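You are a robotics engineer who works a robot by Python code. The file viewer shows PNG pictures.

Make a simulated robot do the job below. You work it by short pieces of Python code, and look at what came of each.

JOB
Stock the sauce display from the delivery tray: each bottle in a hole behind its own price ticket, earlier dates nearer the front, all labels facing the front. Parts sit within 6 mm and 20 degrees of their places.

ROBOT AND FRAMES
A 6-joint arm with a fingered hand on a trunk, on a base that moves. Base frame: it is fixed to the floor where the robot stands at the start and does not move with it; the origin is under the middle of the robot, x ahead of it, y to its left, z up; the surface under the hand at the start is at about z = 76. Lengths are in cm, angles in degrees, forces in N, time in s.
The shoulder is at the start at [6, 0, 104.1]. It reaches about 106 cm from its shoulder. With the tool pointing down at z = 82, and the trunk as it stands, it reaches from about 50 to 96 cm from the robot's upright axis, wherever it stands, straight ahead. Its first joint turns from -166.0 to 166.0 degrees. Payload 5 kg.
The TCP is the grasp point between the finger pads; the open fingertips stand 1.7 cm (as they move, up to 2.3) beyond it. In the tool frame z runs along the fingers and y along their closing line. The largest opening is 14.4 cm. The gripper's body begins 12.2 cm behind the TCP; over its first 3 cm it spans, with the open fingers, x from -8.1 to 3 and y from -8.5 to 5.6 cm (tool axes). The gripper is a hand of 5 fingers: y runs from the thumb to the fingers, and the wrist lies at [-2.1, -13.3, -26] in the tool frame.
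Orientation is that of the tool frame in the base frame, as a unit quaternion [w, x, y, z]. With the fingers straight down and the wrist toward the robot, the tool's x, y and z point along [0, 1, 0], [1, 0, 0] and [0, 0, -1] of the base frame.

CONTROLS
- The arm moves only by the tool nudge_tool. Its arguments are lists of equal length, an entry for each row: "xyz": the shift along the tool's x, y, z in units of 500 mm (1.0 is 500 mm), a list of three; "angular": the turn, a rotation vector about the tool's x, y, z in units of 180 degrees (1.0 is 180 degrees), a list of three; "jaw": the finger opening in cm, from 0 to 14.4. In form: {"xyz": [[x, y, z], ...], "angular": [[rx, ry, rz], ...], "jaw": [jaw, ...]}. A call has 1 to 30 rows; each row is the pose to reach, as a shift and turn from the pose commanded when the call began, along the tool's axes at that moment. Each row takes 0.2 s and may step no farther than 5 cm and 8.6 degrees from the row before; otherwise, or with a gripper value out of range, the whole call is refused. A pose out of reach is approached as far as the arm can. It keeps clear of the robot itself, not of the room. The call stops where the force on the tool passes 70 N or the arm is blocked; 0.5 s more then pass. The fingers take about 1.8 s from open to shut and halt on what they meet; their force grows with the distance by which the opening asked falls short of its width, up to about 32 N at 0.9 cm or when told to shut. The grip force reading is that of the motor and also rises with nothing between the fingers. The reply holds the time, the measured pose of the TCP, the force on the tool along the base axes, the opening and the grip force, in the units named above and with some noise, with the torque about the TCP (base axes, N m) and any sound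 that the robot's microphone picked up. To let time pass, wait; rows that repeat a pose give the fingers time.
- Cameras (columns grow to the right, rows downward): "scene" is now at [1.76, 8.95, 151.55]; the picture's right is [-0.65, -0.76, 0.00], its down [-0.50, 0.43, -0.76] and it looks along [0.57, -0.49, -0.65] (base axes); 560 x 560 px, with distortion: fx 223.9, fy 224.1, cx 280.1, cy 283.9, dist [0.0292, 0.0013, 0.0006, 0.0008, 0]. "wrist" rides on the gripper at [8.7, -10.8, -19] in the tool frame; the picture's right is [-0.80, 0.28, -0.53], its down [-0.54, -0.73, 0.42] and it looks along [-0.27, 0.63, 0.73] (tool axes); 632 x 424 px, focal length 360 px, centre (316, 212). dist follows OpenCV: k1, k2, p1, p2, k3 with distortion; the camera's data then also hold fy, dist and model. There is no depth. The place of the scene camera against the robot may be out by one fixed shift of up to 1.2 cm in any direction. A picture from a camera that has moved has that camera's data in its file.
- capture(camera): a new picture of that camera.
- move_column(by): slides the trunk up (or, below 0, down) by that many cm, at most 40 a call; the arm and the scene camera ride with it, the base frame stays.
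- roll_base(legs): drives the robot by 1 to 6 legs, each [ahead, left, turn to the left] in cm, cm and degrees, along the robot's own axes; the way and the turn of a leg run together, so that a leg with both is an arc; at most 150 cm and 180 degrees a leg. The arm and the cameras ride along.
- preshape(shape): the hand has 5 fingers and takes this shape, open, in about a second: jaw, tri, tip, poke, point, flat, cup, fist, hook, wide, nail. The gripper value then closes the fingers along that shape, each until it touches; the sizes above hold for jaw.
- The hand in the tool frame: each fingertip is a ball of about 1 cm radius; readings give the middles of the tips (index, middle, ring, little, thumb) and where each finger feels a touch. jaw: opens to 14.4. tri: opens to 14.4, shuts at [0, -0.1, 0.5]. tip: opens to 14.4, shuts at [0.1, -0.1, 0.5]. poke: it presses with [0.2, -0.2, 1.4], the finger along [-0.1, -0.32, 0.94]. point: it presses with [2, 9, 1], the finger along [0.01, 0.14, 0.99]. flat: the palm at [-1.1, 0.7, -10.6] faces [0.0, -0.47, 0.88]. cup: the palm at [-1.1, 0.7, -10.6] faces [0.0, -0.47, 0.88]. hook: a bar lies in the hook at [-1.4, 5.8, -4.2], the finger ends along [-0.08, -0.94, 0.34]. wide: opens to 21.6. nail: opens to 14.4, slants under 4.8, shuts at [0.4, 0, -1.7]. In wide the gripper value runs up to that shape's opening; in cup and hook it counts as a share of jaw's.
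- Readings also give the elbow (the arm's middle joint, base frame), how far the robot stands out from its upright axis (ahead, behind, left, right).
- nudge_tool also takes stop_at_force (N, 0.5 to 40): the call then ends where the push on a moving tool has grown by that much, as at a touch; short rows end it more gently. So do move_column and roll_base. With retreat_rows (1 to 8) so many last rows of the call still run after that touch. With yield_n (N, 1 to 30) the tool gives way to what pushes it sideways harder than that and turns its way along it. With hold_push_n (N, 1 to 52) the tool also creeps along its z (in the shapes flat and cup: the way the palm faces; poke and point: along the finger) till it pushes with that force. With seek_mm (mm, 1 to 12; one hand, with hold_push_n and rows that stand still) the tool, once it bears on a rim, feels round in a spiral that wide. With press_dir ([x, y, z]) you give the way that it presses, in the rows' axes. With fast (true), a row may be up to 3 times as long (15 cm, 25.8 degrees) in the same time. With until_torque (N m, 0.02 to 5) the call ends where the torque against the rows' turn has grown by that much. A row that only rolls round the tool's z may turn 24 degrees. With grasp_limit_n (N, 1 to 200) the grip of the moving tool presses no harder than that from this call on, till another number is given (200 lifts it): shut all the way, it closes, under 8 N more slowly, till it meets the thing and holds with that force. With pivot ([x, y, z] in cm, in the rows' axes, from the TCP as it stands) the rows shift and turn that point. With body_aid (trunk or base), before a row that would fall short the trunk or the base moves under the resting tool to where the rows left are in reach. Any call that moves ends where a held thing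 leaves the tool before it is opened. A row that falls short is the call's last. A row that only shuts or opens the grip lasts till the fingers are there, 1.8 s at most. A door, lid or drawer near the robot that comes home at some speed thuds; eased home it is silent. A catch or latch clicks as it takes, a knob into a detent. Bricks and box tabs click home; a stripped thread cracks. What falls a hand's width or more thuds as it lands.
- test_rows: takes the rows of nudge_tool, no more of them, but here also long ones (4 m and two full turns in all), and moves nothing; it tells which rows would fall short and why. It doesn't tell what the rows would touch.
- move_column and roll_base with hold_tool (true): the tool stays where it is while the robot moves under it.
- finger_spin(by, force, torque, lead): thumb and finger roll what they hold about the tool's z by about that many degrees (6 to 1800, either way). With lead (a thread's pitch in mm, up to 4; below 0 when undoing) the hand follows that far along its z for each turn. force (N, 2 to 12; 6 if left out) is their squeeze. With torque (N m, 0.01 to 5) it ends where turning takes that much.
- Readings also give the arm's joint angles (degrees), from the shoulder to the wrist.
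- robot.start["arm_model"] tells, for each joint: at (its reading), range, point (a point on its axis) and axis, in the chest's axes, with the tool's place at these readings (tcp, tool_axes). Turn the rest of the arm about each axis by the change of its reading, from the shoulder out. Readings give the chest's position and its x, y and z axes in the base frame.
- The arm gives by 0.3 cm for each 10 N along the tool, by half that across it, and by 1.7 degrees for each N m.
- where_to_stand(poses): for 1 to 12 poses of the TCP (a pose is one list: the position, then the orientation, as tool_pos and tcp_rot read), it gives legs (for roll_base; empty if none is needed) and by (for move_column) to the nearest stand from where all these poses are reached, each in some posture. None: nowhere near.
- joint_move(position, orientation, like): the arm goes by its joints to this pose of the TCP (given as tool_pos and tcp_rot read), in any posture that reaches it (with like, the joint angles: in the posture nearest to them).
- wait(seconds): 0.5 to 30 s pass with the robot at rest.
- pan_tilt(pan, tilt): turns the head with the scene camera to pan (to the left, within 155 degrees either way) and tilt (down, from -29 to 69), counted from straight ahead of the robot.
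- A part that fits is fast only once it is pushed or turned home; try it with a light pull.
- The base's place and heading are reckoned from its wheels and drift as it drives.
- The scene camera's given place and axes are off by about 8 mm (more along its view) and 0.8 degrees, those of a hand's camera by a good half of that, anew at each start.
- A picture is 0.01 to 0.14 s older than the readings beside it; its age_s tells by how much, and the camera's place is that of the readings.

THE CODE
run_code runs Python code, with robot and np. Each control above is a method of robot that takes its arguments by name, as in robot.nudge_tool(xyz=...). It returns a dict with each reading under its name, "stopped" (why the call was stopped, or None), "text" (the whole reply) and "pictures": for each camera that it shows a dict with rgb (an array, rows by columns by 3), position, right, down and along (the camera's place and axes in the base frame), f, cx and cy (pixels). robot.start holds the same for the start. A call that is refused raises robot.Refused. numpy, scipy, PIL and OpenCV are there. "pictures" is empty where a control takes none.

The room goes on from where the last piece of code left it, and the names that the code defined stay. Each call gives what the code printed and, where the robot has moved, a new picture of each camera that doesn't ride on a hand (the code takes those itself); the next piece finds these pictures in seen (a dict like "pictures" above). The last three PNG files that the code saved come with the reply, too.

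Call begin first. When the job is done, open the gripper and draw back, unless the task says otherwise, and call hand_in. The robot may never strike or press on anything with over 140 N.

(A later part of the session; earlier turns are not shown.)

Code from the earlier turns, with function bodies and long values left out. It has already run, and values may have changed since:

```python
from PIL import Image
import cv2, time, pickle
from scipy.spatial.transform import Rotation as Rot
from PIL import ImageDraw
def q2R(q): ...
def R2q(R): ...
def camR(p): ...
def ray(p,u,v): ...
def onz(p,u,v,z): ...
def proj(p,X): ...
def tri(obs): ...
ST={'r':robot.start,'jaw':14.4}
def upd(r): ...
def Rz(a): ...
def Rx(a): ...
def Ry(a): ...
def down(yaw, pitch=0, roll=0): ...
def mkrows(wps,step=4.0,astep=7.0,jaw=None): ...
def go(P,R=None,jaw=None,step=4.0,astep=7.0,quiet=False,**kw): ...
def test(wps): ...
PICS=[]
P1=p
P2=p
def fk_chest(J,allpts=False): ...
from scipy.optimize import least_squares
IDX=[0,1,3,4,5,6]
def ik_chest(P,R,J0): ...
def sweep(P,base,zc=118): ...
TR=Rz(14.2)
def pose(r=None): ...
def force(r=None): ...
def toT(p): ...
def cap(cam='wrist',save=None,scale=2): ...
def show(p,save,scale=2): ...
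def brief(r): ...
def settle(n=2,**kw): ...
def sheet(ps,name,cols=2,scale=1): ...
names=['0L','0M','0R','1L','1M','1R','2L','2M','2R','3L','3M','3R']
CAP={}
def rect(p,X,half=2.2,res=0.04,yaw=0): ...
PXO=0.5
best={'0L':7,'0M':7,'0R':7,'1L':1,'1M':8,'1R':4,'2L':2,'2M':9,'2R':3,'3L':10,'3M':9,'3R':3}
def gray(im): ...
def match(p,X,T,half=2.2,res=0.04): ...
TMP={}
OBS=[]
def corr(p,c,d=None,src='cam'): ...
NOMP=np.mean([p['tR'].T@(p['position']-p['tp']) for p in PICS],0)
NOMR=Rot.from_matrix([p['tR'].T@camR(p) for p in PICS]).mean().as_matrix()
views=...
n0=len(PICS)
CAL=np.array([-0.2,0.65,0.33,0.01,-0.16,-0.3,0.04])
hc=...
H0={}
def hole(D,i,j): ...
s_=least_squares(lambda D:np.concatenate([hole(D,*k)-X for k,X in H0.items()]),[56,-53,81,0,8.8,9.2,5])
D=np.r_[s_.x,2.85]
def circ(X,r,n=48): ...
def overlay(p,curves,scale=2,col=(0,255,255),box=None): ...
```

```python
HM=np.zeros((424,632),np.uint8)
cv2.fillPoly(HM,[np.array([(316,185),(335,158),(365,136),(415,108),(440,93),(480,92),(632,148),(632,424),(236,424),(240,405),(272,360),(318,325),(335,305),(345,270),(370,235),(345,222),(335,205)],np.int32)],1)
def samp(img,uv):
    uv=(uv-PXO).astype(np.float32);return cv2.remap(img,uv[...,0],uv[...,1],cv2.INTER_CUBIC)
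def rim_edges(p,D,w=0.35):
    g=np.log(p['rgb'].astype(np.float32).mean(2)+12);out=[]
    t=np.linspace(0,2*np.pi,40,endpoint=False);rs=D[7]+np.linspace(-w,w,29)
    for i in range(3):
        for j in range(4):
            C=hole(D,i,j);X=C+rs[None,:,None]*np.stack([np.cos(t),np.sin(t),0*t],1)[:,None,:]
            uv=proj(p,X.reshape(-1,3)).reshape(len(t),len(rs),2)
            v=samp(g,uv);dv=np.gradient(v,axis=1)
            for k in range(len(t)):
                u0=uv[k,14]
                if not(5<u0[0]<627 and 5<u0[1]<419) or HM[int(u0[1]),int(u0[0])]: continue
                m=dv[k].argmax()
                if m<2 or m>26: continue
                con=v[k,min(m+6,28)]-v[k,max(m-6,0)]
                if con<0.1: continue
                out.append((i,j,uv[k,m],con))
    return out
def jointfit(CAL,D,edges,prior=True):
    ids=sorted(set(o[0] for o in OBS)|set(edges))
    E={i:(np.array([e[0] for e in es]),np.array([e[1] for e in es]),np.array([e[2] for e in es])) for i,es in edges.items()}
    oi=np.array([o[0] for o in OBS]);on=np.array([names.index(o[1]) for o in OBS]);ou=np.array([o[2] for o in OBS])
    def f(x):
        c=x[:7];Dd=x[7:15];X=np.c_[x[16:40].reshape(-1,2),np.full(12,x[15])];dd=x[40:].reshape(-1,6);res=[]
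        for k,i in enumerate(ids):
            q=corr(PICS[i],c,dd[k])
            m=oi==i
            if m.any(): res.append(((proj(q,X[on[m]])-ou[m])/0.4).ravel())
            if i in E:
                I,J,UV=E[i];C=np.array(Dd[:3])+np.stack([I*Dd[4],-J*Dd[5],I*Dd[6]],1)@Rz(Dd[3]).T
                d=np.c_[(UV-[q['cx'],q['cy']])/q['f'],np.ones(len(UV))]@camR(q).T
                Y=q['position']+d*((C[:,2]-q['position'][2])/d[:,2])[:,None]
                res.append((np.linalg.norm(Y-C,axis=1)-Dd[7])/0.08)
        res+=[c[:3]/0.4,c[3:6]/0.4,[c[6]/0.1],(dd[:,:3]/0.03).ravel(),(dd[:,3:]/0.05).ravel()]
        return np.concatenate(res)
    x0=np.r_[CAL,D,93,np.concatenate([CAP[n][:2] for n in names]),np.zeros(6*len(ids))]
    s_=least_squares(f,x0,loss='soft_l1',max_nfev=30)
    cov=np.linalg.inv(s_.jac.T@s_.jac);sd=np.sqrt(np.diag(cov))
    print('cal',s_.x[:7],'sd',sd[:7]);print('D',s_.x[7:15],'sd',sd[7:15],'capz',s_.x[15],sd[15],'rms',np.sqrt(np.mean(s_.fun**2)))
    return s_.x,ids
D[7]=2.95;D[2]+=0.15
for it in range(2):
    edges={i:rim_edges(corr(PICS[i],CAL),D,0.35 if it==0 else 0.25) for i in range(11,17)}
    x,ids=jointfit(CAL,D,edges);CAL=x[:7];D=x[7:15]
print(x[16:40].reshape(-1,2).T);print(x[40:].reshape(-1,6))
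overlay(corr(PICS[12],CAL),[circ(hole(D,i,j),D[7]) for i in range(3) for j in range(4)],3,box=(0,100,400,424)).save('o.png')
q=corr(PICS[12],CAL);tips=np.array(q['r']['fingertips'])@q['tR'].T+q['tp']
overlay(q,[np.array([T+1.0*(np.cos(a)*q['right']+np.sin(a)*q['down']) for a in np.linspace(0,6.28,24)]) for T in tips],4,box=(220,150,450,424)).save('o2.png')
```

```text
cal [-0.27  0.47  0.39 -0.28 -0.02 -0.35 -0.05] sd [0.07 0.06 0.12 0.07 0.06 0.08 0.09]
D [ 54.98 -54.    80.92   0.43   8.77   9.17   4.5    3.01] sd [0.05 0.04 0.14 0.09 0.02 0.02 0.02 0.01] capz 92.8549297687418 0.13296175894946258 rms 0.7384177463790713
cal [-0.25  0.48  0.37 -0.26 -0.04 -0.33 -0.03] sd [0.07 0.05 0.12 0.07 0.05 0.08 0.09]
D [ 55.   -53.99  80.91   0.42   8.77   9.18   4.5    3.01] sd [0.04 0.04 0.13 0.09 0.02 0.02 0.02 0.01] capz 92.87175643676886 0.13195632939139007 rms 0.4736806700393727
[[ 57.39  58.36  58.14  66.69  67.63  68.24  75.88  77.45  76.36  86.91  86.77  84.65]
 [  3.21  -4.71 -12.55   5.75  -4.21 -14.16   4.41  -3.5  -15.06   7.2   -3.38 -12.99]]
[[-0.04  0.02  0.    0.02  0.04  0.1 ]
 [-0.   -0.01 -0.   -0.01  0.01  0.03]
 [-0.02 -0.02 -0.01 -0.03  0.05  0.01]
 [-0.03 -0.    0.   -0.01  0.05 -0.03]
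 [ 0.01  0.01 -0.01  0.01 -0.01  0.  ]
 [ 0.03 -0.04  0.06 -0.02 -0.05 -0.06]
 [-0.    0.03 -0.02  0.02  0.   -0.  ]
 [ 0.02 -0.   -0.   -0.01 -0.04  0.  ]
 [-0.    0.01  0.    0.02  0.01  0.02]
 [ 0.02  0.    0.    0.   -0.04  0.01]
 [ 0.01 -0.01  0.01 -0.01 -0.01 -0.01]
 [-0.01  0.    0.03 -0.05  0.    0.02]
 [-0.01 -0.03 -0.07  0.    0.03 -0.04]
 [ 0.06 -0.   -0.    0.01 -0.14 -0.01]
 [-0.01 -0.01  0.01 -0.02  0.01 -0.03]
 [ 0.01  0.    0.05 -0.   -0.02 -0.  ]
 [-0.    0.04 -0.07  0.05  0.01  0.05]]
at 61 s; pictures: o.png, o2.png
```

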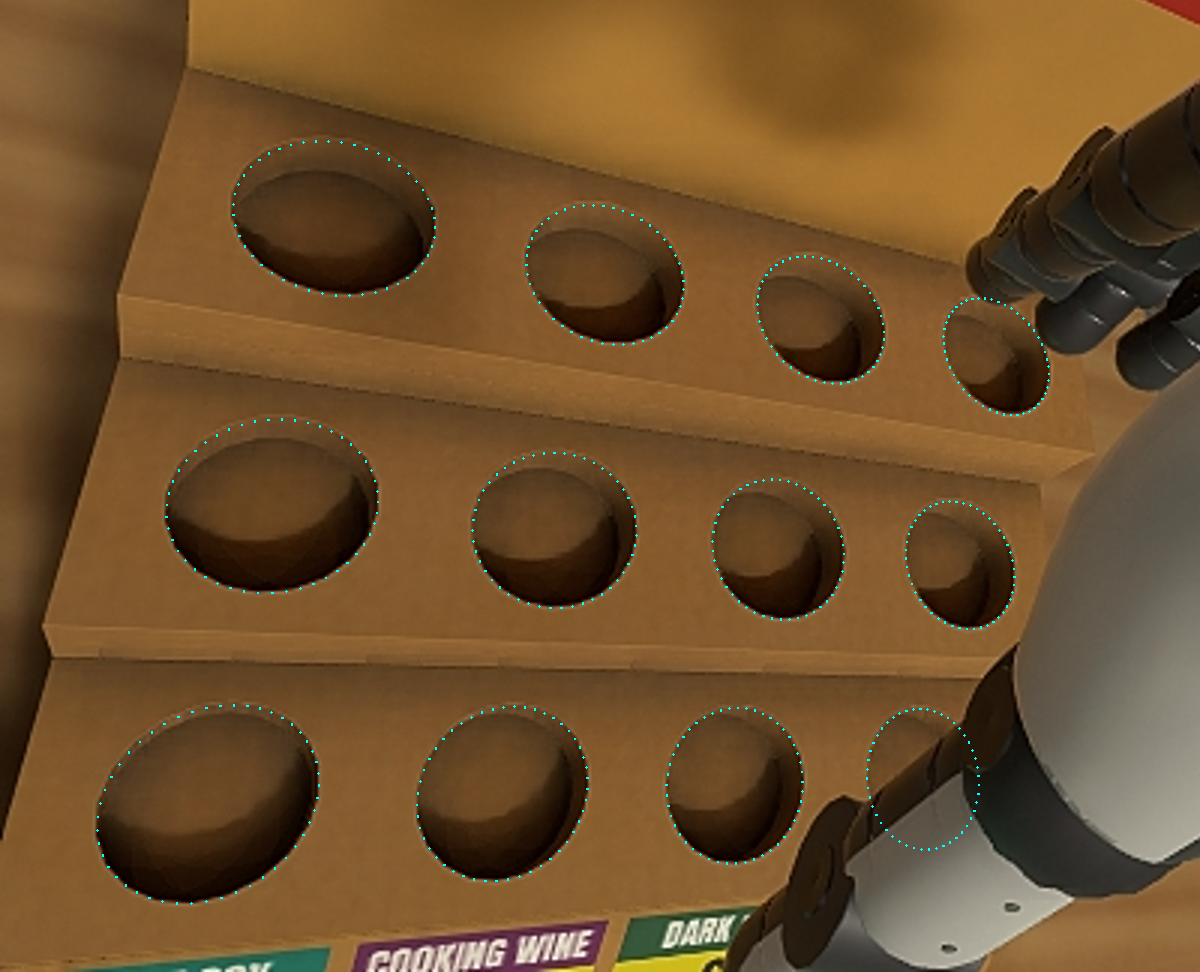

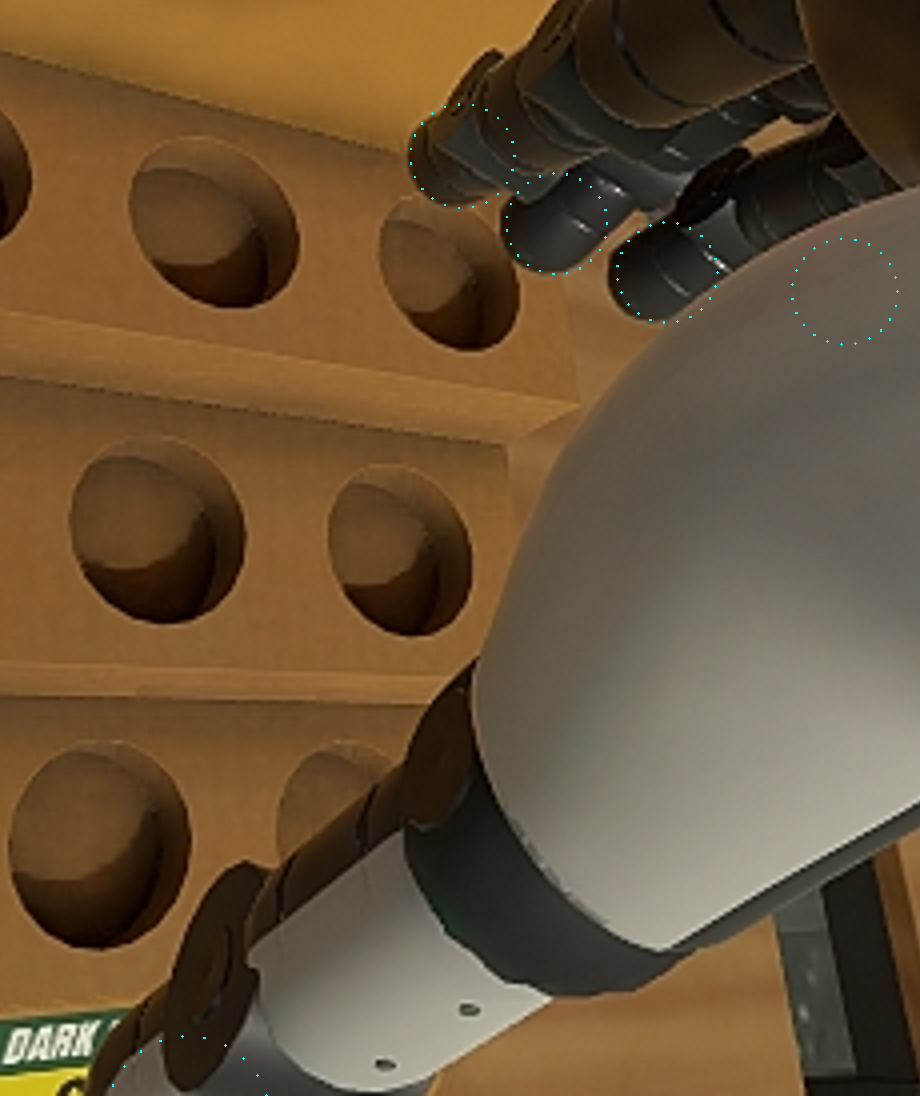

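```python
CZ=x[15]
CAPf={n:np.r_[x[16:40].reshape(-1,2)[k],CZ] for k,n in enumerate(names)}
DD={i:x[40:].reshape(-1,6)[k] for k,i in enumerate(ids)}
def Q(p):
    if isinstance(p,int): p=PICS[p]
    return corr(p,CAL,DD.get(p['id'])) if p['cam']=='wrist' else p
# re-centre caps in top views
ims=[]
for n in names:
    im=rect(Q(best[n]),CAPf[n],2.2,0.02).copy();cv2.circle(im,(110,110),int(1.6/0.02),(0,255,255),1);cv2.drawMarker(im,(110,110),(255,0,0));ims.append(Image.fromarray(im))
sheet(ims,'caps.png',6)
def bottle_curves(X):
    return [circ(X-[0,0,dz],r,40) for dz,r in[(0,1.6),(2.0,1.6),(7.5,2.7),(14,2.7),(16.7,2.7)]]
overlay(Q(0),sum([bottle_curves(CAPf[n]) for n in('0L','1L','0R','1M')],[]),4,box=(50,110,290,400)).save('o.png')
print('hdr',onz(Q(11),293,-1,116))
print(tri([(Q(12),1165-632,71),(Q(toT(P2)|{'id':-1}),885/2,195/2)]))
print('red low R',tri([(Q(13),357,500-424),(Q(14),897-632,468-424),(Q(15),207,913-848)]))
print('back R',tri([(Q(13),277,591-424),(Q(14),836-632,574-424),(Q(15),196,942-848)]))
print('back L',tri([(Q(11),187,181),(Q(12),695-632,122),(Q(16),755-632,938-848)]))
print('red low L',tri([(Q(11),238,87)  ,(Q(toT(P2)|{'id':-1}),412/2,58/2)]))
```

```text
hdr [ 78.91 -49.55 116.  ]
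(array([ 76.93, -85.94, 117.93]), [0.18, 0.18])
red low R (array([ 75.77, -83.29, 106.57]), [3.08, 3.26, 6.3])
back R (array([ 77.14, -86.7 ,  89.93]), [0.1, 0.11, 0.09])
back L (array([ 77.08, -48.81,  89.9 ]), [0.1, 0.12, 0.18])
red low L (array([ 77.05, -48.58, 107.41]), [0.0, 0.0])
at 61 s; pictures: caps.png, o.png
```

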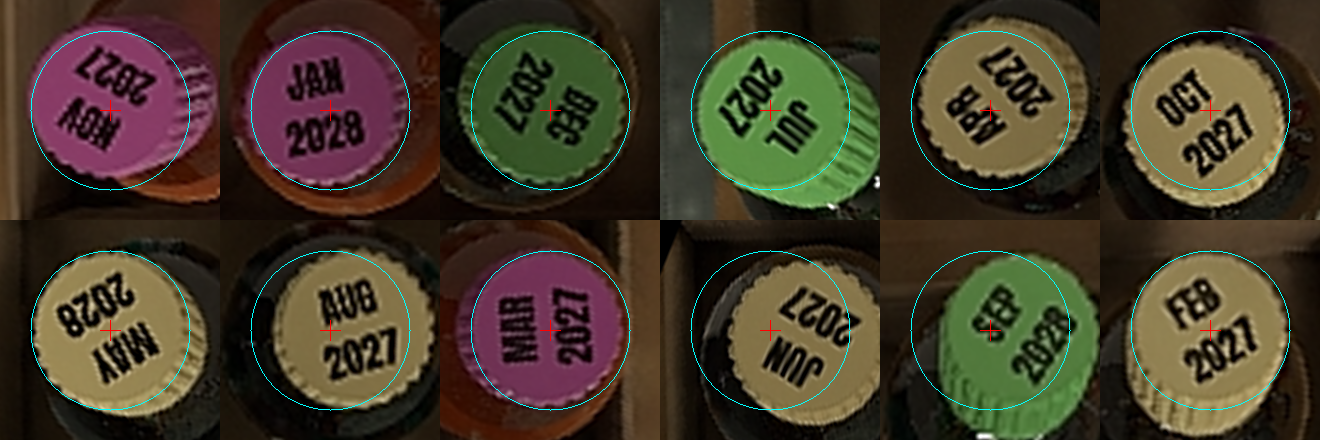

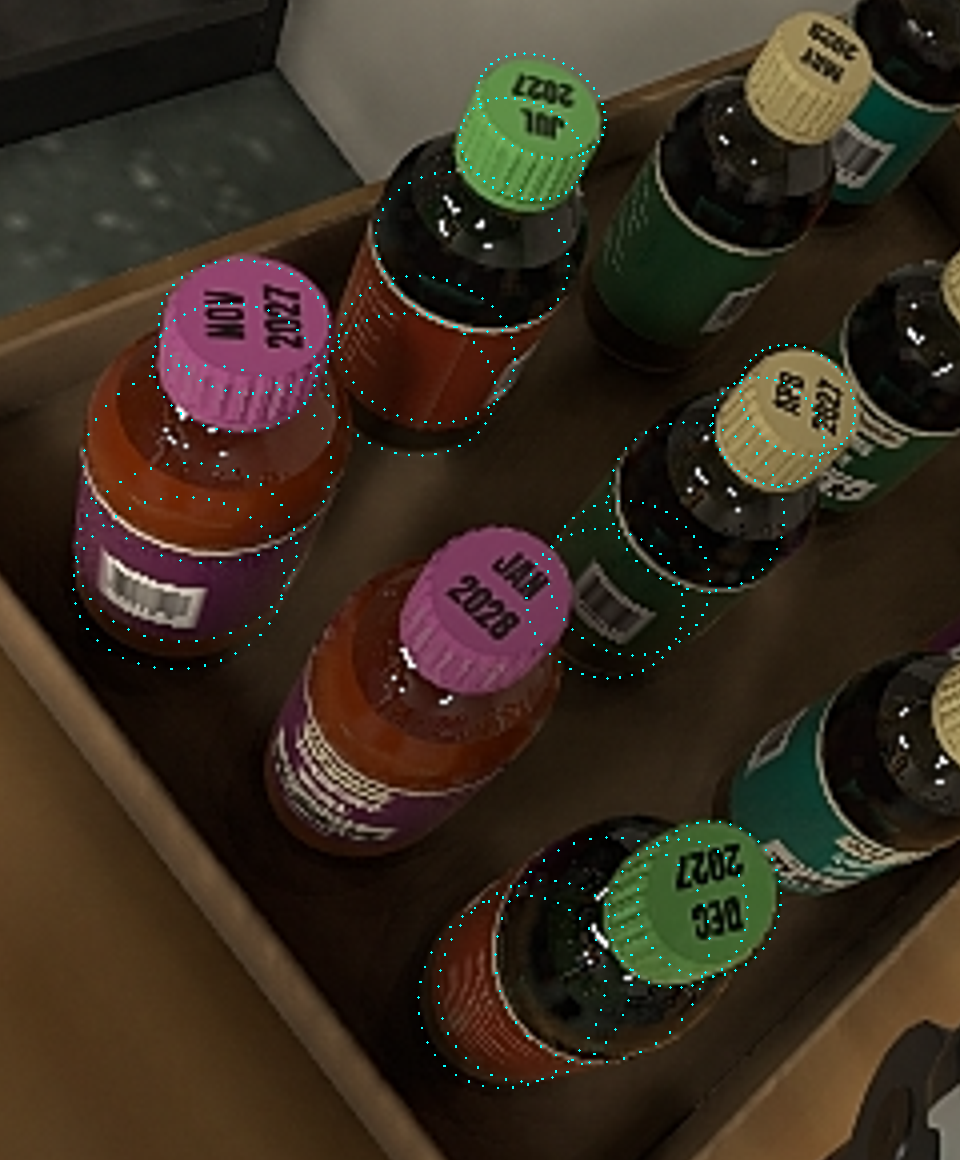

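```python
RES=0.03
def capstack(n,X,yaw=0,half=2.4):
    L=[];w=[]
    for i,nn,uv in OBS:
        if nn!=n: continue
        q=Q(i);d=q['position']-X;wt=(d[2]/np.linalg.norm(d)**3)**3
        g=gray(rect(q,X,half,RES,yaw));L.append(g/np.percentile(g[50:110,50:110],85));w.append(wt)
    L=np.array(L);w=np.array(w);return (L*w[:,None,None]).sum(0)/w.sum(),np.percentile(L,20,axis=0)
CEN={}
for n in names:
    m,mn=capstack(n,CAPf[n])
    b=(mn>0.6).astype(np.uint8);cs,_=cv2.findContours(b,cv2.RETR_EXTERNAL,cv2.CHAIN_APPROX_NONE)
    c=max(cs,key=cv2.contourArea)[:,0].astype(float)
    s_=least_squares(lambda z:np.hypot(c[:,0]-z[0],c[:,1]-z[1])-z[2],[80,80,50],loss='cauchy',f_scale=1)
    u,v,rad=s_.x;CEN[n]=CAPf[n]+np.array([-(v-79.5),-(u-79.5),0])*RES;print(n,CEN[n],round(rad*RES,2))
# heading H = direction the text's foot points to; rect(yaw=H-180) shows it upright
H0_={'0L':-27,'0M':-170,'0R':65,'1L':45,'1M':-52,'1R':-140,'2L':25,'2M':-168,'2R':-88,'3L':-28,'3M':-125,'3R':-150}
def bestrot(n,X,H):
    sc=[]
    for d in np.arange(-15,15.1,0.5):
        m,_=capstack(n,X,H+d-180,2.4);t=np.clip(0.8-m[38:122,42:118],0,1)
        yy,xx=np.mgrid[38:122,42:118];t=t*(np.hypot(yy-79.5,xx-79.5)<44)
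        pr=t.sum(1);sc.append((np.diff(pr)**2).sum())
    return H+np.arange(-15,15.1,0.5)[int(np.argmax(sc))]
HEAD={n:bestrot(n,CEN[n],H0_[n]) for n in names};print(HEAD)
ims=[]
for n in names:
    m,_=capstack(n,CEN[n],HEAD[n]-180);im=cv2.cvtColor((np.clip(m,0,1.2)*210).astype(np.uint8),cv2.COLOR_GRAY2RGB)
    cv2.circle(im,(80,80),50,(0,255,255),1);cv2.line(im,(80,0),(80,160),(255,0,0));cv2.line(im,(0,80),(160,80),(255,0,0));ims.append(Image.fromarray(im))
sheet(ims,'caps.png',6,1.4)
def unwrap(p,X,H,r=2.66,z0=6.0,z1=16.5,res=0.05):
    th=np.radians(H+np.arange(-180,180,1.0));zz=np.arange(z0,z1,res)
    N=np.stack([np.cos(th),np.sin(th),0*th],1);Y=X+r*N[None]-zz[:,None,None]*np.array([0,0,1.])
    uv=proj(p,Y.reshape(-1,3)).reshape(len(zz),len(th),2);im=samp(p['rgb'],uv)
    d=p['position']-Y;vis=(d*N[None]).sum(2)/np.linalg.norm(d,axis=2)
    im=(np.clip(im*1.5,0,255)*(vis>0.1)[...,None]).astype(np.uint8);cv2.line(im,(180,0),(180,20),(0,255,255));cv2.line(im,(180,len(zz)-20),(180,len(zz)),(0,255,255))
    return Image.fromarray(im)
sheet([unwrap(Q(i),CEN[n],HEAD[n]) for n,i in[('0M',0),('1R',0),('3M',4),('3M',3),('2M',1),('3R',1),('0L',5),('3L',3),('1L',4)]],'lab.png',3)
```

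```text
0L [57.46  3.19 92.87] 1.66
0M [58.4  -4.58 92.87] 1.53
0R [ 58.22 -12.48  92.87] 1.53
1L [66.56  5.6  92.87] 1.57
1M [67.83 -4.37 92.87] 1.51
1R [ 67.98 -13.97  92.87] 1.51
2L [75.77  4.23 92.87] 1.63
2M [77.41 -4.03 92.87] 1.52
2R [ 76.15 -15.18  92.87] 1.77
3L [86.63  6.41 92.87] 1.61
3M [86.68 -4.01 92.87] 1.56
3R [ 84.57 -12.94  92.87] 1.58
{'0L': np.float64(-28.5), '0M': np.float64(-169.0), '0R': np.float64(63.5), '1L': np.float64(54.5), '1M': np.float64(-49.0), '1R': np.float64(-138.5), '2L': np.float64(31.0), '2M': np.float64(-163.5), '2R': np.float64(-85.5), '3L': np.float64(-29.0), '3M': np.float64(-124.0), '3R': np.float64(-148.0)}
at 61 s; pictures: caps.png, lab.png
```

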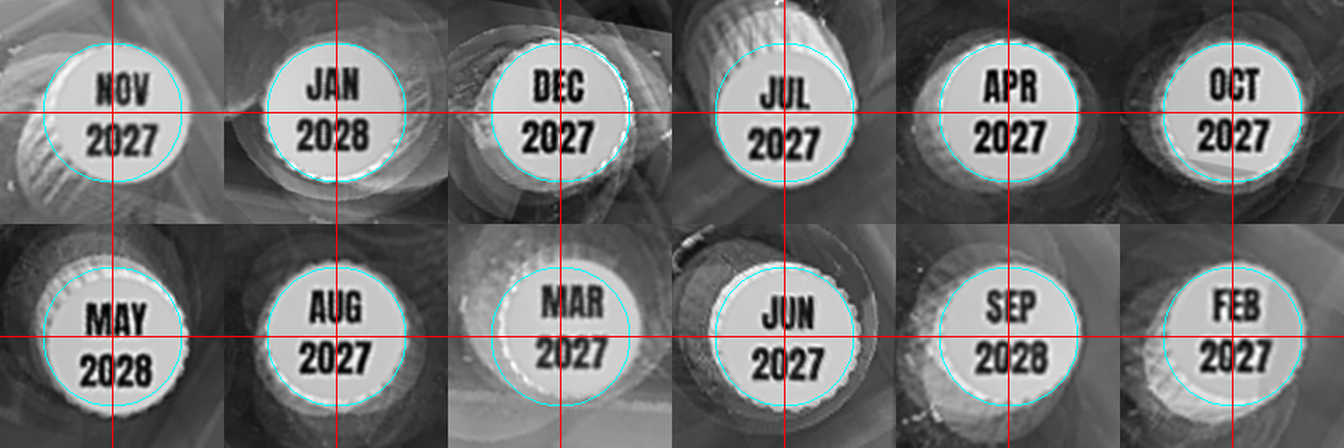

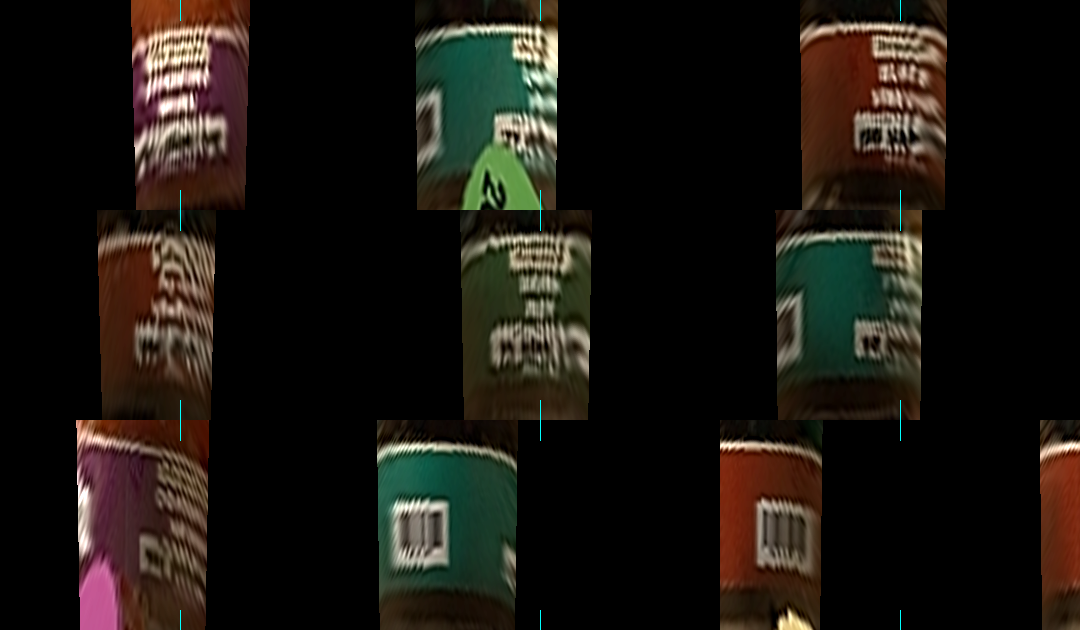

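```python
refm,_=capstack('1M',CEN['1M'],HEAD['1M']-180)
def text_centre(m):
    yy,xx=np.mgrid[0:160,0:160];T=refm[83:113,50:96].astype(np.float32)
    c=cv2.matchTemplate(m.astype(np.float32),T,cv2.TM_CCOEFF_NORMED);j,i=np.unravel_index(c.argmax(),c.shape);return i-50,j-83,c.max()
for n in names:
    m,_=capstack(n,CEN[n],HEAD[n]-180);du,dv,sc=text_centre(m)
    CEN[n]=CEN[n]+Rz(HEAD[n]-180)@np.array([-dv*RES,-du*RES,0]);print(n,du,dv,round(sc,2),CEN[n])
go((58,-55,114),down(-10))
go((66,-30,112),down(-60))
for sh in('tri','tip'):
    r=upd(robot.preshape(shape=sh))
    for j in(14.4,6,4.5,3):
        ST['jaw']=j;r=settle(3);print(sh,j,r['grip_width'],r['fingertips'])
    p=cap('wrist');ps=cap('scene')
    Image.fromarray(np.hstack([cv2.resize(p['rgb'],(948,636),interpolation=cv2.INTER_CUBIC),cv2.resize(ps['rgb'][150:362,220:400],(540,636),interpolation=cv2.INTER_CUBIC)])).save(sh+'.png')
```

```text
0L 6 2 0.97 [57.6   3.32 92.87]
0M -4 -1 0.96 [58.4  -4.45 92.87]
0R -3 0 0.99 [ 58.3  -12.52  92.87]
1L -1 5 0.97 [66.67  5.7  92.87]
1M 0 0 1.0 [67.83 -4.37 92.87]
1R 0 -1 0.98 [ 68.   -13.95  92.87]
2L 1 7 0.98 [75.93  4.37 92.87]
2M -2 -2 0.98 [77.46 -3.96 92.87]
2R 7 -6 0.98 [ 76.35 -14.99  92.87]
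3L 2 2 0.96 [86.71  6.43 92.87]
3M 1 -2 0.95 [86.73 -3.98 92.87]
3R 1 -3 0.97 [ 84.66 -12.92  92.87]
t 62.5 P [ 58.06 -54.86 113.97] yaw -9.9 z [-0. -0. -1.] F [ 0.56 -0.58  0.5 ] w 14.37 gf 0.0 J [42.3, -14.5, 0.0, 125.7, 17.3, 46.7, -62.2] stop None
t 65.3 P [ 65.85 -30.27 112.3 ] yaw -60.2 z [ 0.  0. -1.] F [-0.07  0.29 -0.7 ] w 14.37 gf 0.0 J [-16.5, -4.5, 0.0, 118.7, -61.7, 74.3, 74.5] stop None
tri 14.4 14.22 [[1.32, 8.18, 0.5], [-1.28, 8.19, 0.65], [-3.61, -0.98, -7.94], [-5.05, -1.17, -8.69], [-0.05, -8.35, 0.35]]
tri 6 6.11 [[1.2, 3.96, 0.47], [-1.21, 3.96, 0.43], [-3.44, -1.08, -7.84], [-5.12, -1.12, -8.81], [-0.01, -4.16, 0.34]]
tri 4.5 4.37 [[1.13, 3.27, 0.57], [-1.15, 3.22, 0.44], [-3.44, -1.08, -7.84], [-5.24, -1.1, -8.77], [0.01, -3.27, 0.39]]
tri 3 3.05 [[1.19, 2.38, 0.47], [-1.2, 2.49, 0.58], [-3.52, -0.94, -7.9], [-5.14, -1.16, -8.8], [-0.02, -2.6, 0.39]]
tip 14.4 13.5 [[-0.04, 8.14, 0.42], [-1.24, -0.54, -6.71], [-3.54, -1.02, -7.83], [-5.06, -1.06, -8.81], [-0.01, -8.28, 0.27]]
tip 6 5.82 [[-0.07, 3.87, 0.57], [-1.24, -0.54, -6.71], [-3.54, -1.02, -7.83], [-5.24, -1.09, -8.7], [-0.02, -4.17, 0.41]]
tip 4.5 4.25 [[0.0, 3.21, 0.59], [-1.22, -0.59, -6.68], [-3.57, -1.08, -7.93], [-5.22, -1.07, -8.81], [0.05, -3.36, 0.36]]
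tip 3 2.97 [[-0.03, 2.46, 0.52], [-1.22, -0.53, -6.69], [-3.57, -1.08, -7.93], [-5.22, -1.07, -8.81], [0.03, -2.56, 0.49]]
at 79 s; pictures: scene, tri.png, tip.png
```

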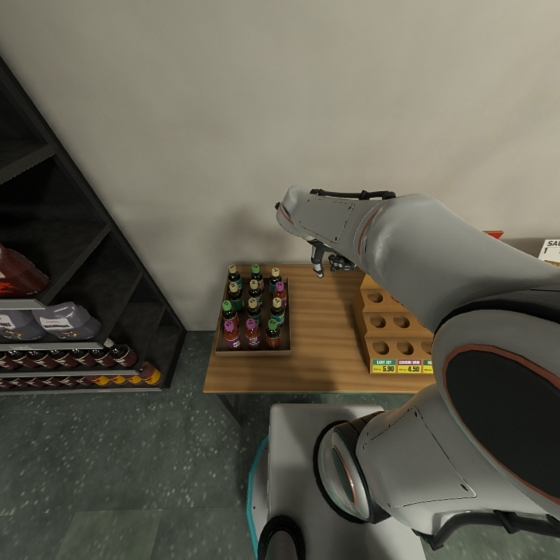

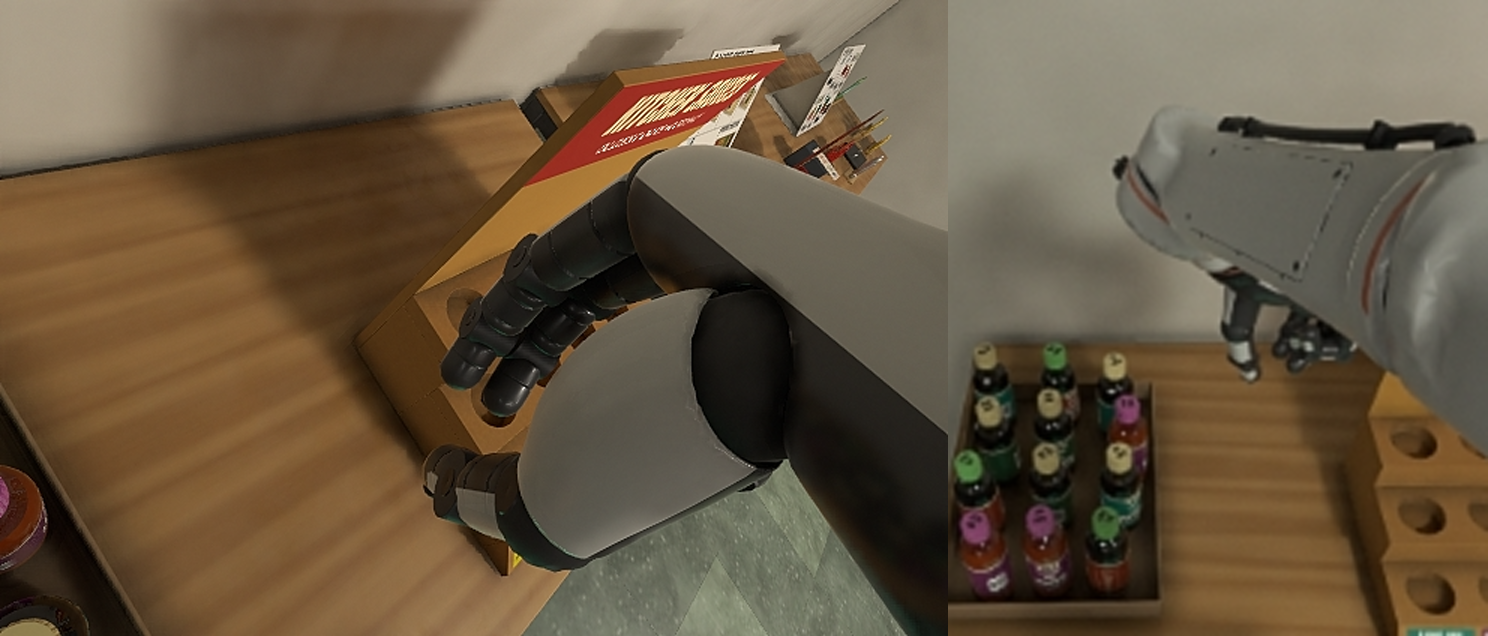

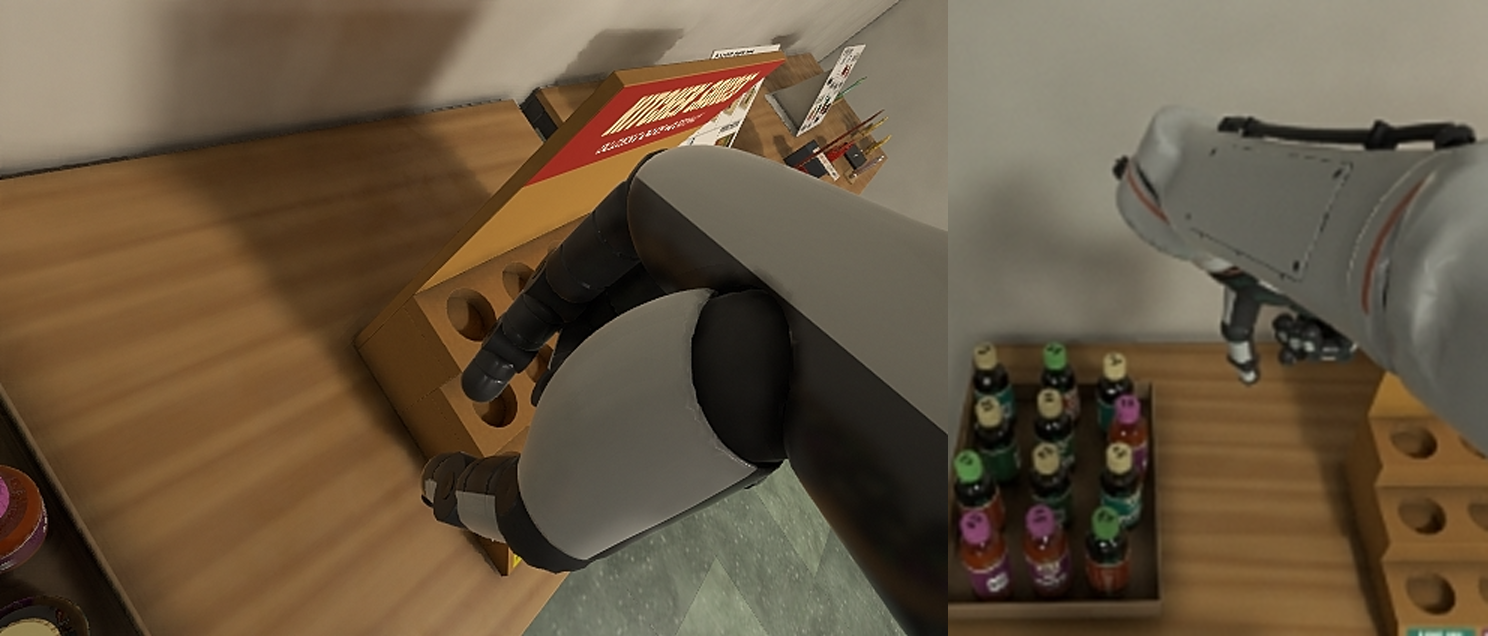

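```python
pa=PICS[-4]
print(tri([(Q(pa),620/1.5,71/1.5),(Q(toT(P1)|{'id':-1,'cam':'wrist'}),745/2,153/2)]))
print(tri([(Q(pa),786/1.5,53/1.5),(Q(12),1165-632,71)]))
for uv in[(620,71),(626,88),(786,53)]:
    o,d=ray(Q(pa),uv[0]/1.5,uv[1]/1.5);print(o+d*((-48.7 if uv[0]<700 else -86.7)-o[1])/d[1])
r=upd(robot.preshape(shape='tri'));ST['jaw']=5.5;settle(2)
A=[];B=[]
for k in range(6):
    r=upd(robot.wait(seconds=0.5));p=toT(robot.capture(camera='wrist')['pictures']['wrist'])
    Rt=camR(p)@NOMR.T;A.append(np.r_[pose()[0],Rot.from_matrix(pose()[1]@down(-60).T).as_rotvec()*57.3]);B.append(np.r_[p['position']-Rt@NOMP,Rot.from_matrix(Rt@down(-60).T).as_rotvec()*57.3])
print(np.array(A));print(np.array(B));print(r['text'])
def chest():
    r=ST['r'];return TR@np.array(r['chest position']),TR@np.array(r['chest axes']).T
def ikT(P,R,J0,zc=None):
    c,C=chest()
    if zc: c=np.r_[c[:2],zc]
    return ik_chest(C.T@(np.array(P,float)-c),C.T@R,J0)
def ikseed(P,R,zc=None):
    c,C=chest();W=np.array(P)+R@np.array([-2.1,-13.3,-26]);az=np.degrees(np.arctan2(W[1]-c[1],W[0]-c[0]-6));y=np.degrees(np.arctan2(R[1,1],R[0,1]))
    return ikT(P,R,[-az,10,0,100,0,60,-50-(y-az)],zc)
PLAN=[('3R',0,0,0),('2R',0,1,40),('1M',0,2,70),('1L',0,3,-85),('3L',1,0,60),('0L',1,1,80),('2M',1,2,-10),('0R',1,3,-85),('1R',2,0,-49),('0M',2,1,-79),('2L',2,2,120),('3M',2,3,-34)]
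for zc in(102,):
  for n,i,j,y in PLAN:
    dl=(180.4-HEAD[n]+180)%360-180
    if n=='2L': dl-=360
    tl=15 if i==2 else 0
    Rp=down(y)@Ry(tl);Rq=Rz(dl)@Rp;h=hole(D,i,j)
    out=[ikseed(P,R,zc) for P,R in[(CEN[n]-[0,0,.8],Rp),(np.r_[CEN[n][:2],112],Rp),(np.r_[h[:2],116],Rq),(h+[0,0,12],Rq)]]
    print(n,round(y),round(y+dl),[(np.round(J[IDX]).astype(int).tolist(),round(e,1)) if e>.01 else np.round(J[IDX]).astype(int).tolist() for J,e in out])
print(down(-90)@Ry(15))
```

```text
(array([ 77.77, -48.45, 117.91]), [0.06, 0.06])
(array([ 77.93, -87.38, 117.55]), [0.12, 0.12])
[ 77.86 -48.7  117.87]
[ 76.87 -48.7  117.59]
[ 77.85 -86.7  117.8 ]
[[ 65.84 -30.24 112.29   0.11   0.04  -0.06]
 [ 65.84 -30.24 112.29   0.11   0.04  -0.06]
 [ 65.84 -30.24 112.29   0.11   0.04  -0.06]
 [ 65.84 -30.24 112.29   0.11   0.04  -0.06]
 [ 65.84 -30.24 112.29   0.11   0.04  -0.06]
 [ 65.84 -30.24 112.29   0.11   0.04  -0.06]]
[[ 66.04 -30.25 112.3    0.19   0.01  -0.07]
 [ 66.04 -30.25 112.3    0.19   0.01  -0.07]
 [ 66.04 -30.25 112.3    0.19   0.01  -0.07]
 [ 66.04 -30.25 112.3    0.19   0.01  -0.07]
 [ 66.04 -30.25 112.3    0.19   0.02  -0.07]
 [ 66.04 -30.25 112.3    0.19   0.01  -0.07]]
t: 85.2
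tool_pos: [56.41, -45.47, 112.29]
tcp_rot: [-0.001, 0.991, 0.137, 0.0]
wrist_force: [0.0, -0.5, 0.5]
mean force: [-0.34, 0.23, 0.23]
ft_torque: [-0.01, 0.0, -0.01]
grip_width: 5.44
gripper_force: 0.1
shape: tri
fingertips: [[1.34, 3.65, 0.66], [-1.18, 3.7, 0.44], [-3.5, -1.0, -7.91], [-5.22, -1.07, -8.81], [0.04, -3.85, 0.46]]
joint angles: [-16.5, -4.5, 0.0, 118.7, -61.7, 74.4, 74.5]
elbow: [11.52, -35.16, 151.58]
trunk travel left (down, up): [-57.0, 2.0]
robot x, y, heading: [5.03, -33.76, -14.0]
stands out: [59.1, 31.9, 31.9, 31.9]
chest position: [4.84, -33.78, 116.06]
chest axes: [[0.9708, -0.2398, -0.0006], [0.2398, 0.9708, -0.0006], [0.0007, 0.0004, 1.0]]
head pan, tilt: [-0.1, 50.0]
3R 0 -32 [[-17, 22, 96, -30, 33, 25], [-17, 17, 74, -30, 63, 5], [37, -25, 112, -15, 66, -24], [37, -19, 140, 1, 26, -17]]
2R 40 -54 [[-7, 13, 108, 27, 38, -69], [-7, 6, 87, 5, 66, -58], [40, -17, 105, -28, 65, 0], [40, -10, 132, -29, 27, 25]]
1M 70 -61 [[-16, 12, 109, 31, 51, -95], [-16, 5, 89, 10, 78, -83], [48, -6, 95, -27, 64, -1], [48, 1, 121, -27, 27, 23]]
1L -85 41 [[-48, 42, 64, -70, 125, 91], ([-48, 39, 42, -121, 180, 32], np.float64(1.7)), ([66, 53, 12, -40, 171, -168], np.float64(0.5)), [66, 40, 66, 2, 105, -146]]
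3L 60 -91 [[-22, 44, 61, 15, 56, -68], [-22, 56, 12, -8, 99, -65], [12, -2, 91, -68, 101, 49], [12, 2, 113, -62, 75, 76]]
0L 80 -71 [[-29, 5, 117, 32, 48, -94], [-29, -2, 97, 10, 75, -81], [27, -3, 92, -49, 77, 28], [27, 1, 114, -51, 50, 54]]
2M -10 -26 [[-31, 19, 100, -51, 45, 56], [-31, 13, 79, -47, 72, 29], [49, 7, 81, -3, 68, -46], [49, 9, 104, 14, 40, -50]]
0R -85 32 [[-41, 12, 109, -60, 101, 105], [-41, 5, 89, -83, 138, 71], ([60, 53, 12, -13, 139, -129], np.float64(1.8)), [60, 43, 54, 5, 102, -127]]
1R -49 -90 [[-33, 1, 125, -65, 55, 106], [-33, -8, 105, -61, 80, 74], [12, 1, 90, -60, 84, 66], [12, 3, 107, -60, 65, 86]]
0M -79 -90 [[-53, 12, 111, -64, 93, 124], [-53, 4, 92, -80, 124, 93], [23, 6, 85, -53, 76, 58], [23, 7, 102, -54, 57, 78]]
2L 120 -91 [([-21, 73, 12, -18, 142, -140], np.float64(1.1)), ([-21, 58, 12, -26, 157, -143], np.float64(6.0)), [32, 13, 75, -48, 73, 51], [32, 14, 94, -49, 53, 69]]
3M -34 -90 [[-28, 28, 88, -54, 47, 82], [-28, 23, 67, -50, 73, 54], [40, 23, 62, -42, 73, 40], [40, 23, 82, -42, 51, 57]]
[[ 0.97  0.    0.26]
 [ 0.   -1.    0.  ]
 [ 0.26  0.   -0.97]]
at 85 s; pictures: scene
```

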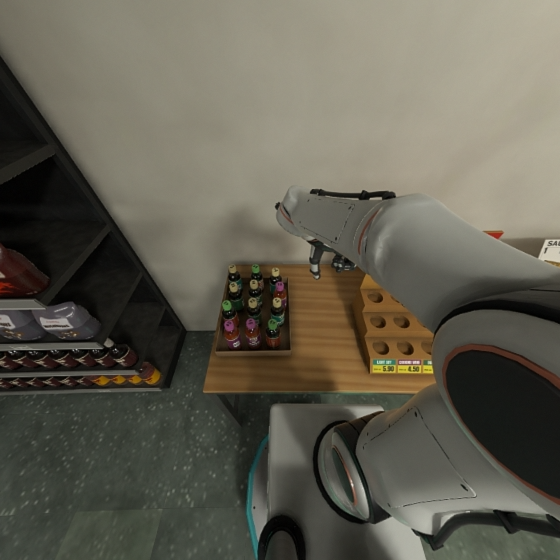

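```python
def tpose(p=None):
    if p is None: p=toT(robot.capture(camera='wrist')['pictures']['wrist'])
    Rt=camR(p)@NOMR.T;Rt=Rot.from_matrix(Rt).as_matrix();return p['position']-Rt@NOMP,Rt
def fine(P,R,n=2,tol=0.05,atol=0.12,quiet=False):
    P=np.array(P,float)
    for k in range(n+1):
        P0,R0=tpose();e=P-P0;rv=Rot.from_matrix(R0.T@R).as_rotvec()
        if k==n or(np.linalg.norm(e)<tol and np.degrees(np.linalg.norm(rv))<atol): break
        assert np.linalg.norm(e)<1.5 and np.degrees(np.linalg.norm(rv))<4,(e,rv)
        upd(robot.nudge_tool(xyz=[(R0.T@e/50).tolist()]*2,angular=[(rv/np.pi).tolist()]*2,jaw=[ST['jaw']]*2))
    if not quiet: print('  fine err',e,np.degrees(R0@rv))
def shift(d,step=1.0,hold=0,**kw):
    d=np.array(d,float);R0=tpose()[1];n=max(1,int(np.ceil(np.linalg.norm(d)/step)))
    xyz=[(R0.T@d*i/n/50).tolist() for i in range(1,n+1)];xyz+=[xyz[-1]]*hold
    return upd(robot.nudge_tool(xyz=xyz,angular=[[0,0,0]]*len(xyz),jaw=[ST['jaw']]*len(xyz),**kw))
def chk(wps):
    rows=mkrows(wps,step=12,astep=25);t=robot.test_rows(**rows)['text'].split('\n')
    if not t[0].startswith('every'): print('TEST',t);return False
    return True
def simpath(wps,zc=None,J=None,start=None):
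    J=np.array(ST['r']['joint angles']) if J is None else J;P,R=start or pose();Js=[];em=0
    for P1,R1 in wps:
        P1=np.array(P1,float);rv=Rot.from_matrix(R.T@R1).as_rotvec();n=max(1,int(max(np.linalg.norm(P1-P)/5,np.degrees(np.linalg.norm(rv))/12)))
        for i in range(1,n+1):
            J,e=ikT(P+(P1-P)*i/n,R@Rot.from_rotvec(rv*i/n).as_matrix(),J,zc);Js.append(J);em=max(em,e)
        P,R=P1,R1
    Js=np.array(Js)[:,IDX];print('sim min',Js.min(0).round(),'max',Js.max(0).round(),'err %.1f'%em,'maxstep',np.abs(np.diff(Js,axis=0)).max().round() if len(Js)>1 else 0)
go((68,-25,116),down(-10))
r=upd(robot.move_column(by=-12));brief(r)
n='3R';Rp=down(15);X=CEN[n]
assert chk([(X+[0,0,10],Rp),(X,Rp)])
go(X+[0,0,10],Rp);go(X+[0,0,3.5],Rp,step=2);fine(X+[0,0,3.5],Rp)
p=cap('wrist')
def bottle_curves(X,Rb=np.eye(3)):
    return [(circ(np.array([0,0,-dz]),r,40))@Rb.T+X for dz,r in[(0,1.52),(7.6,2.62),(14.6,2.62)]]
overlay(Q(p),bottle_curves(X),4,box=(170,160,420,400)).save('o.png')
```

```text
t 87.2 P [ 68.09 -24.99 115.86] yaw -9.9 z [ 0. -0. -1.] F [-0.36 -0.2  -0.4 ] w 5.46 gf 0.1 J [-10.2, -12.7, 0.0, 121.4, -31.5, 43.7, 21.3] stop None
t 89.2 P [ 68.01 -25.1  103.99] yaw -10.0 z [ 0. -0. -1.] F [ 0.03 -0.51 -0.2 ] w 5.46 gf 0.0 J [-10.2, -12.7, 0.0, 121.4, -31.5, 43.7, 21.5] stop None
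t 91.1 P [ 84.73 -12.86 102.78] yaw 14.8 z [-0.  0. -1.] F [-0.44  0.51  0.  ] w 5.46 gf 0.0 J [-13.5, 17.6, 0.0, 88.6, -10.0, 42.7, -12.6] stop None
t 92.6 P [ 84.72 -12.74  96.44] yaw 15.1 z [ 0.  0. -1.] F [1.26 0.32 0.3 ] w 5.46 gf 0.0 J [-13.3, 20.4, 0.0, 93.9, -6.3, 33.2, -11.6] stop None
  fine err [-0.23 -0.07 -0.18] [ 0.11 -0.2   0.18]
at 94 s; pictures: scene, o.png
```

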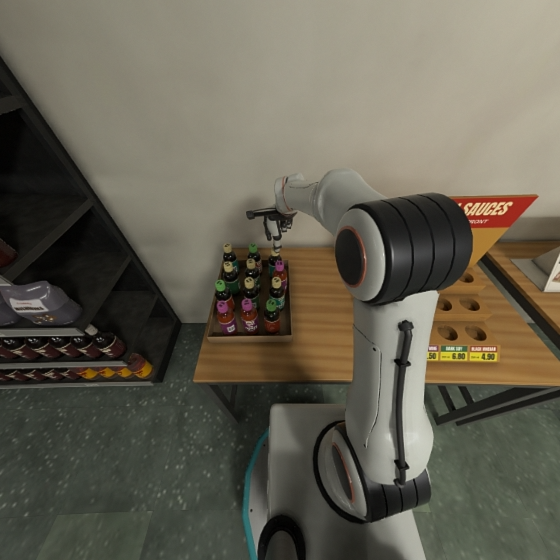

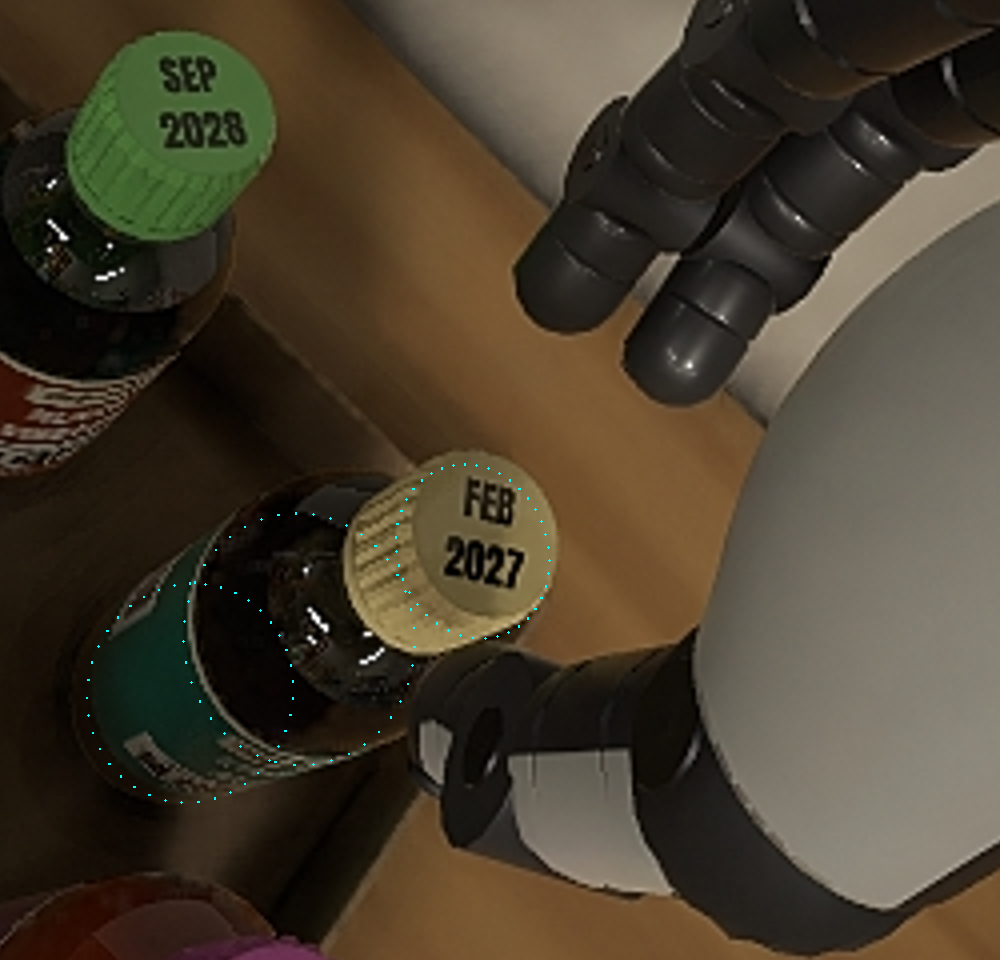

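```python
TM={}
for n_ in names:
    m,_=capstack(n_,CEN[n_],0,2.4);TM[n_]=cv2.GaussianBlur(m[38:122,38:122].astype(np.float32),(0,0),1.0)
def capobs(p,n,X=None,yaw=0):
    # measured cap centre (on its plane) from one picture
    X=CEN[n] if X is None else X
    im=cv2.GaussianBlur(gray(rect(p,X,2.4,RES,yaw)),(0,0),1.5);T=TM[n]
    k=T.shape[0];m=np.zeros((k,k),np.float32);cv2.circle(m,(k//2,k//2),k//2-2,1,-1)
    c=np.nan_to_num(cv2.matchTemplate(im,T,cv2.TM_CCOEFF_NORMED,mask=m),nan=-1,posinf=-1,neginf=-1)
    j,i=np.unravel_index(c.argmax(),c.shape)
    return X+Rz(yaw)@np.array([-(j-38)*RES,-(i-38)*RES,0]),float(c[j,i])
def report(p):
    for n_ in('3R','3M','2M'):
        Y,sc=capobs(Q(p),n_);print('   ',n_,Y-CEN[n_],round(sc,2),end='')
    print()
print(tpose(p)[0],pose()[0]);report(p)
for d in[(-.2,0,0),(-.2,0,0),(-.2,0,0),(.2,0,0),(.2,0,0),(0,0,.2),(0,0,.2),(0,0,-.2),(0,0,-.2)]:
    shift(d,hold=2);p=cap('wrist');print(d,tpose(p)[0],pose()[0],chest()[0]);report(p)
```

```text
[ 84.88 -12.85  96.55] [ 84.75 -12.78  96.35]
    3R [0.36 0.03 0.  ] 0.86    3M [0.36 0.12 0.  ] 0.98    2M [0.3  0.12 0.  ] 0.97
(-0.2, 0, 0) [ 84.58 -12.87  96.26] [ 84.67 -12.81  96.4 ] [ 13.16 -31.45 103.94]
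    3R [0.03 0.12 0.  ] 0.87    3M [0.03 0.09 0.  ] 0.98    2M [0.06 0.09 0.  ] 0.98
(-0.2, 0, 0) [ 84.32 -12.86  96.36] [ 84.35 -12.8   96.32] [ 13.16 -31.45 103.94]
    3R [0.03 0.03 0.  ] 0.85    3M [0.03 0.03 0.  ] 0.98    2M [0.03 0.03 0.  ] 0.98
(-0.2, 0, 0) [ 84.12 -12.79  96.23] [ 84.22 -12.79  96.34] [ 13.16 -31.45 103.94]
    3R [-0.09  0.15  0.  ] 0.86    3M [-0.09  0.12  0.  ] 0.98    2M [-0.03  0.09  0.  ] 0.98
(0.2, 0, 0) [ 84.28 -12.88  96.38] [ 84.36 -12.8   96.34] [ 13.16 -31.45 103.94]
    3R [0.03 0.03 0.  ] 0.87    3M [0.06 0.06 0.  ] 0.97    2M [0.03 0.03 0.  ] 0.97
(0.2, 0, 0) [ 84.5  -12.8   96.43] [ 84.6  -12.76  96.57] [ 13.16 -31.46 103.94]
    3R [-0.06  0.09  0.  ] 0.88    3M [-0.03  0.09  0.  ] 0.98    2M [-0.03  0.09  0.  ] 0.98
(0, 0, 0.2) [ 84.56 -12.9   96.52] [ 84.61 -12.73  96.61] [ 13.16 -31.45 103.94]
    3R [-0.06  0.03  0.  ] 0.86    3M [-0.06  0.    0.  ] 0.98    2M [-0.03  0.    0.  ] 0.98
(0, 0, 0.2) [ 84.51 -12.76  96.9 ] [ 84.63 -12.85  96.8 ] [ 13.16 -31.46 103.94]
    3R [0.03 0.12 0.  ] 0.86    3M [0.03 0.12 0.  ] 0.98    2M [0.   0.12 0.  ] 0.98
(0, 0, -0.2) [ 84.64 -12.92  96.71] [ 84.44 -12.86  96.78] [ 13.16 -31.45 103.94]
    3R [ 0.21 -0.03  0.  ] 0.87    3M [0.24 0.03 0.  ] 0.98    2M [0.18 0.03 0.  ] 0.98
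(0, 0, -0.2) [ 84.46 -12.8   96.45] [ 84.49 -12.72  96.48] [ 13.16 -31.45 103.94]
    3R [0.06 0.03 0.  ] 0.86    3M [0.09 0.06 0.  ] 0.98    2M [0.06 0.06 0.  ] 0.98
at 100 s; pictures: scene
```

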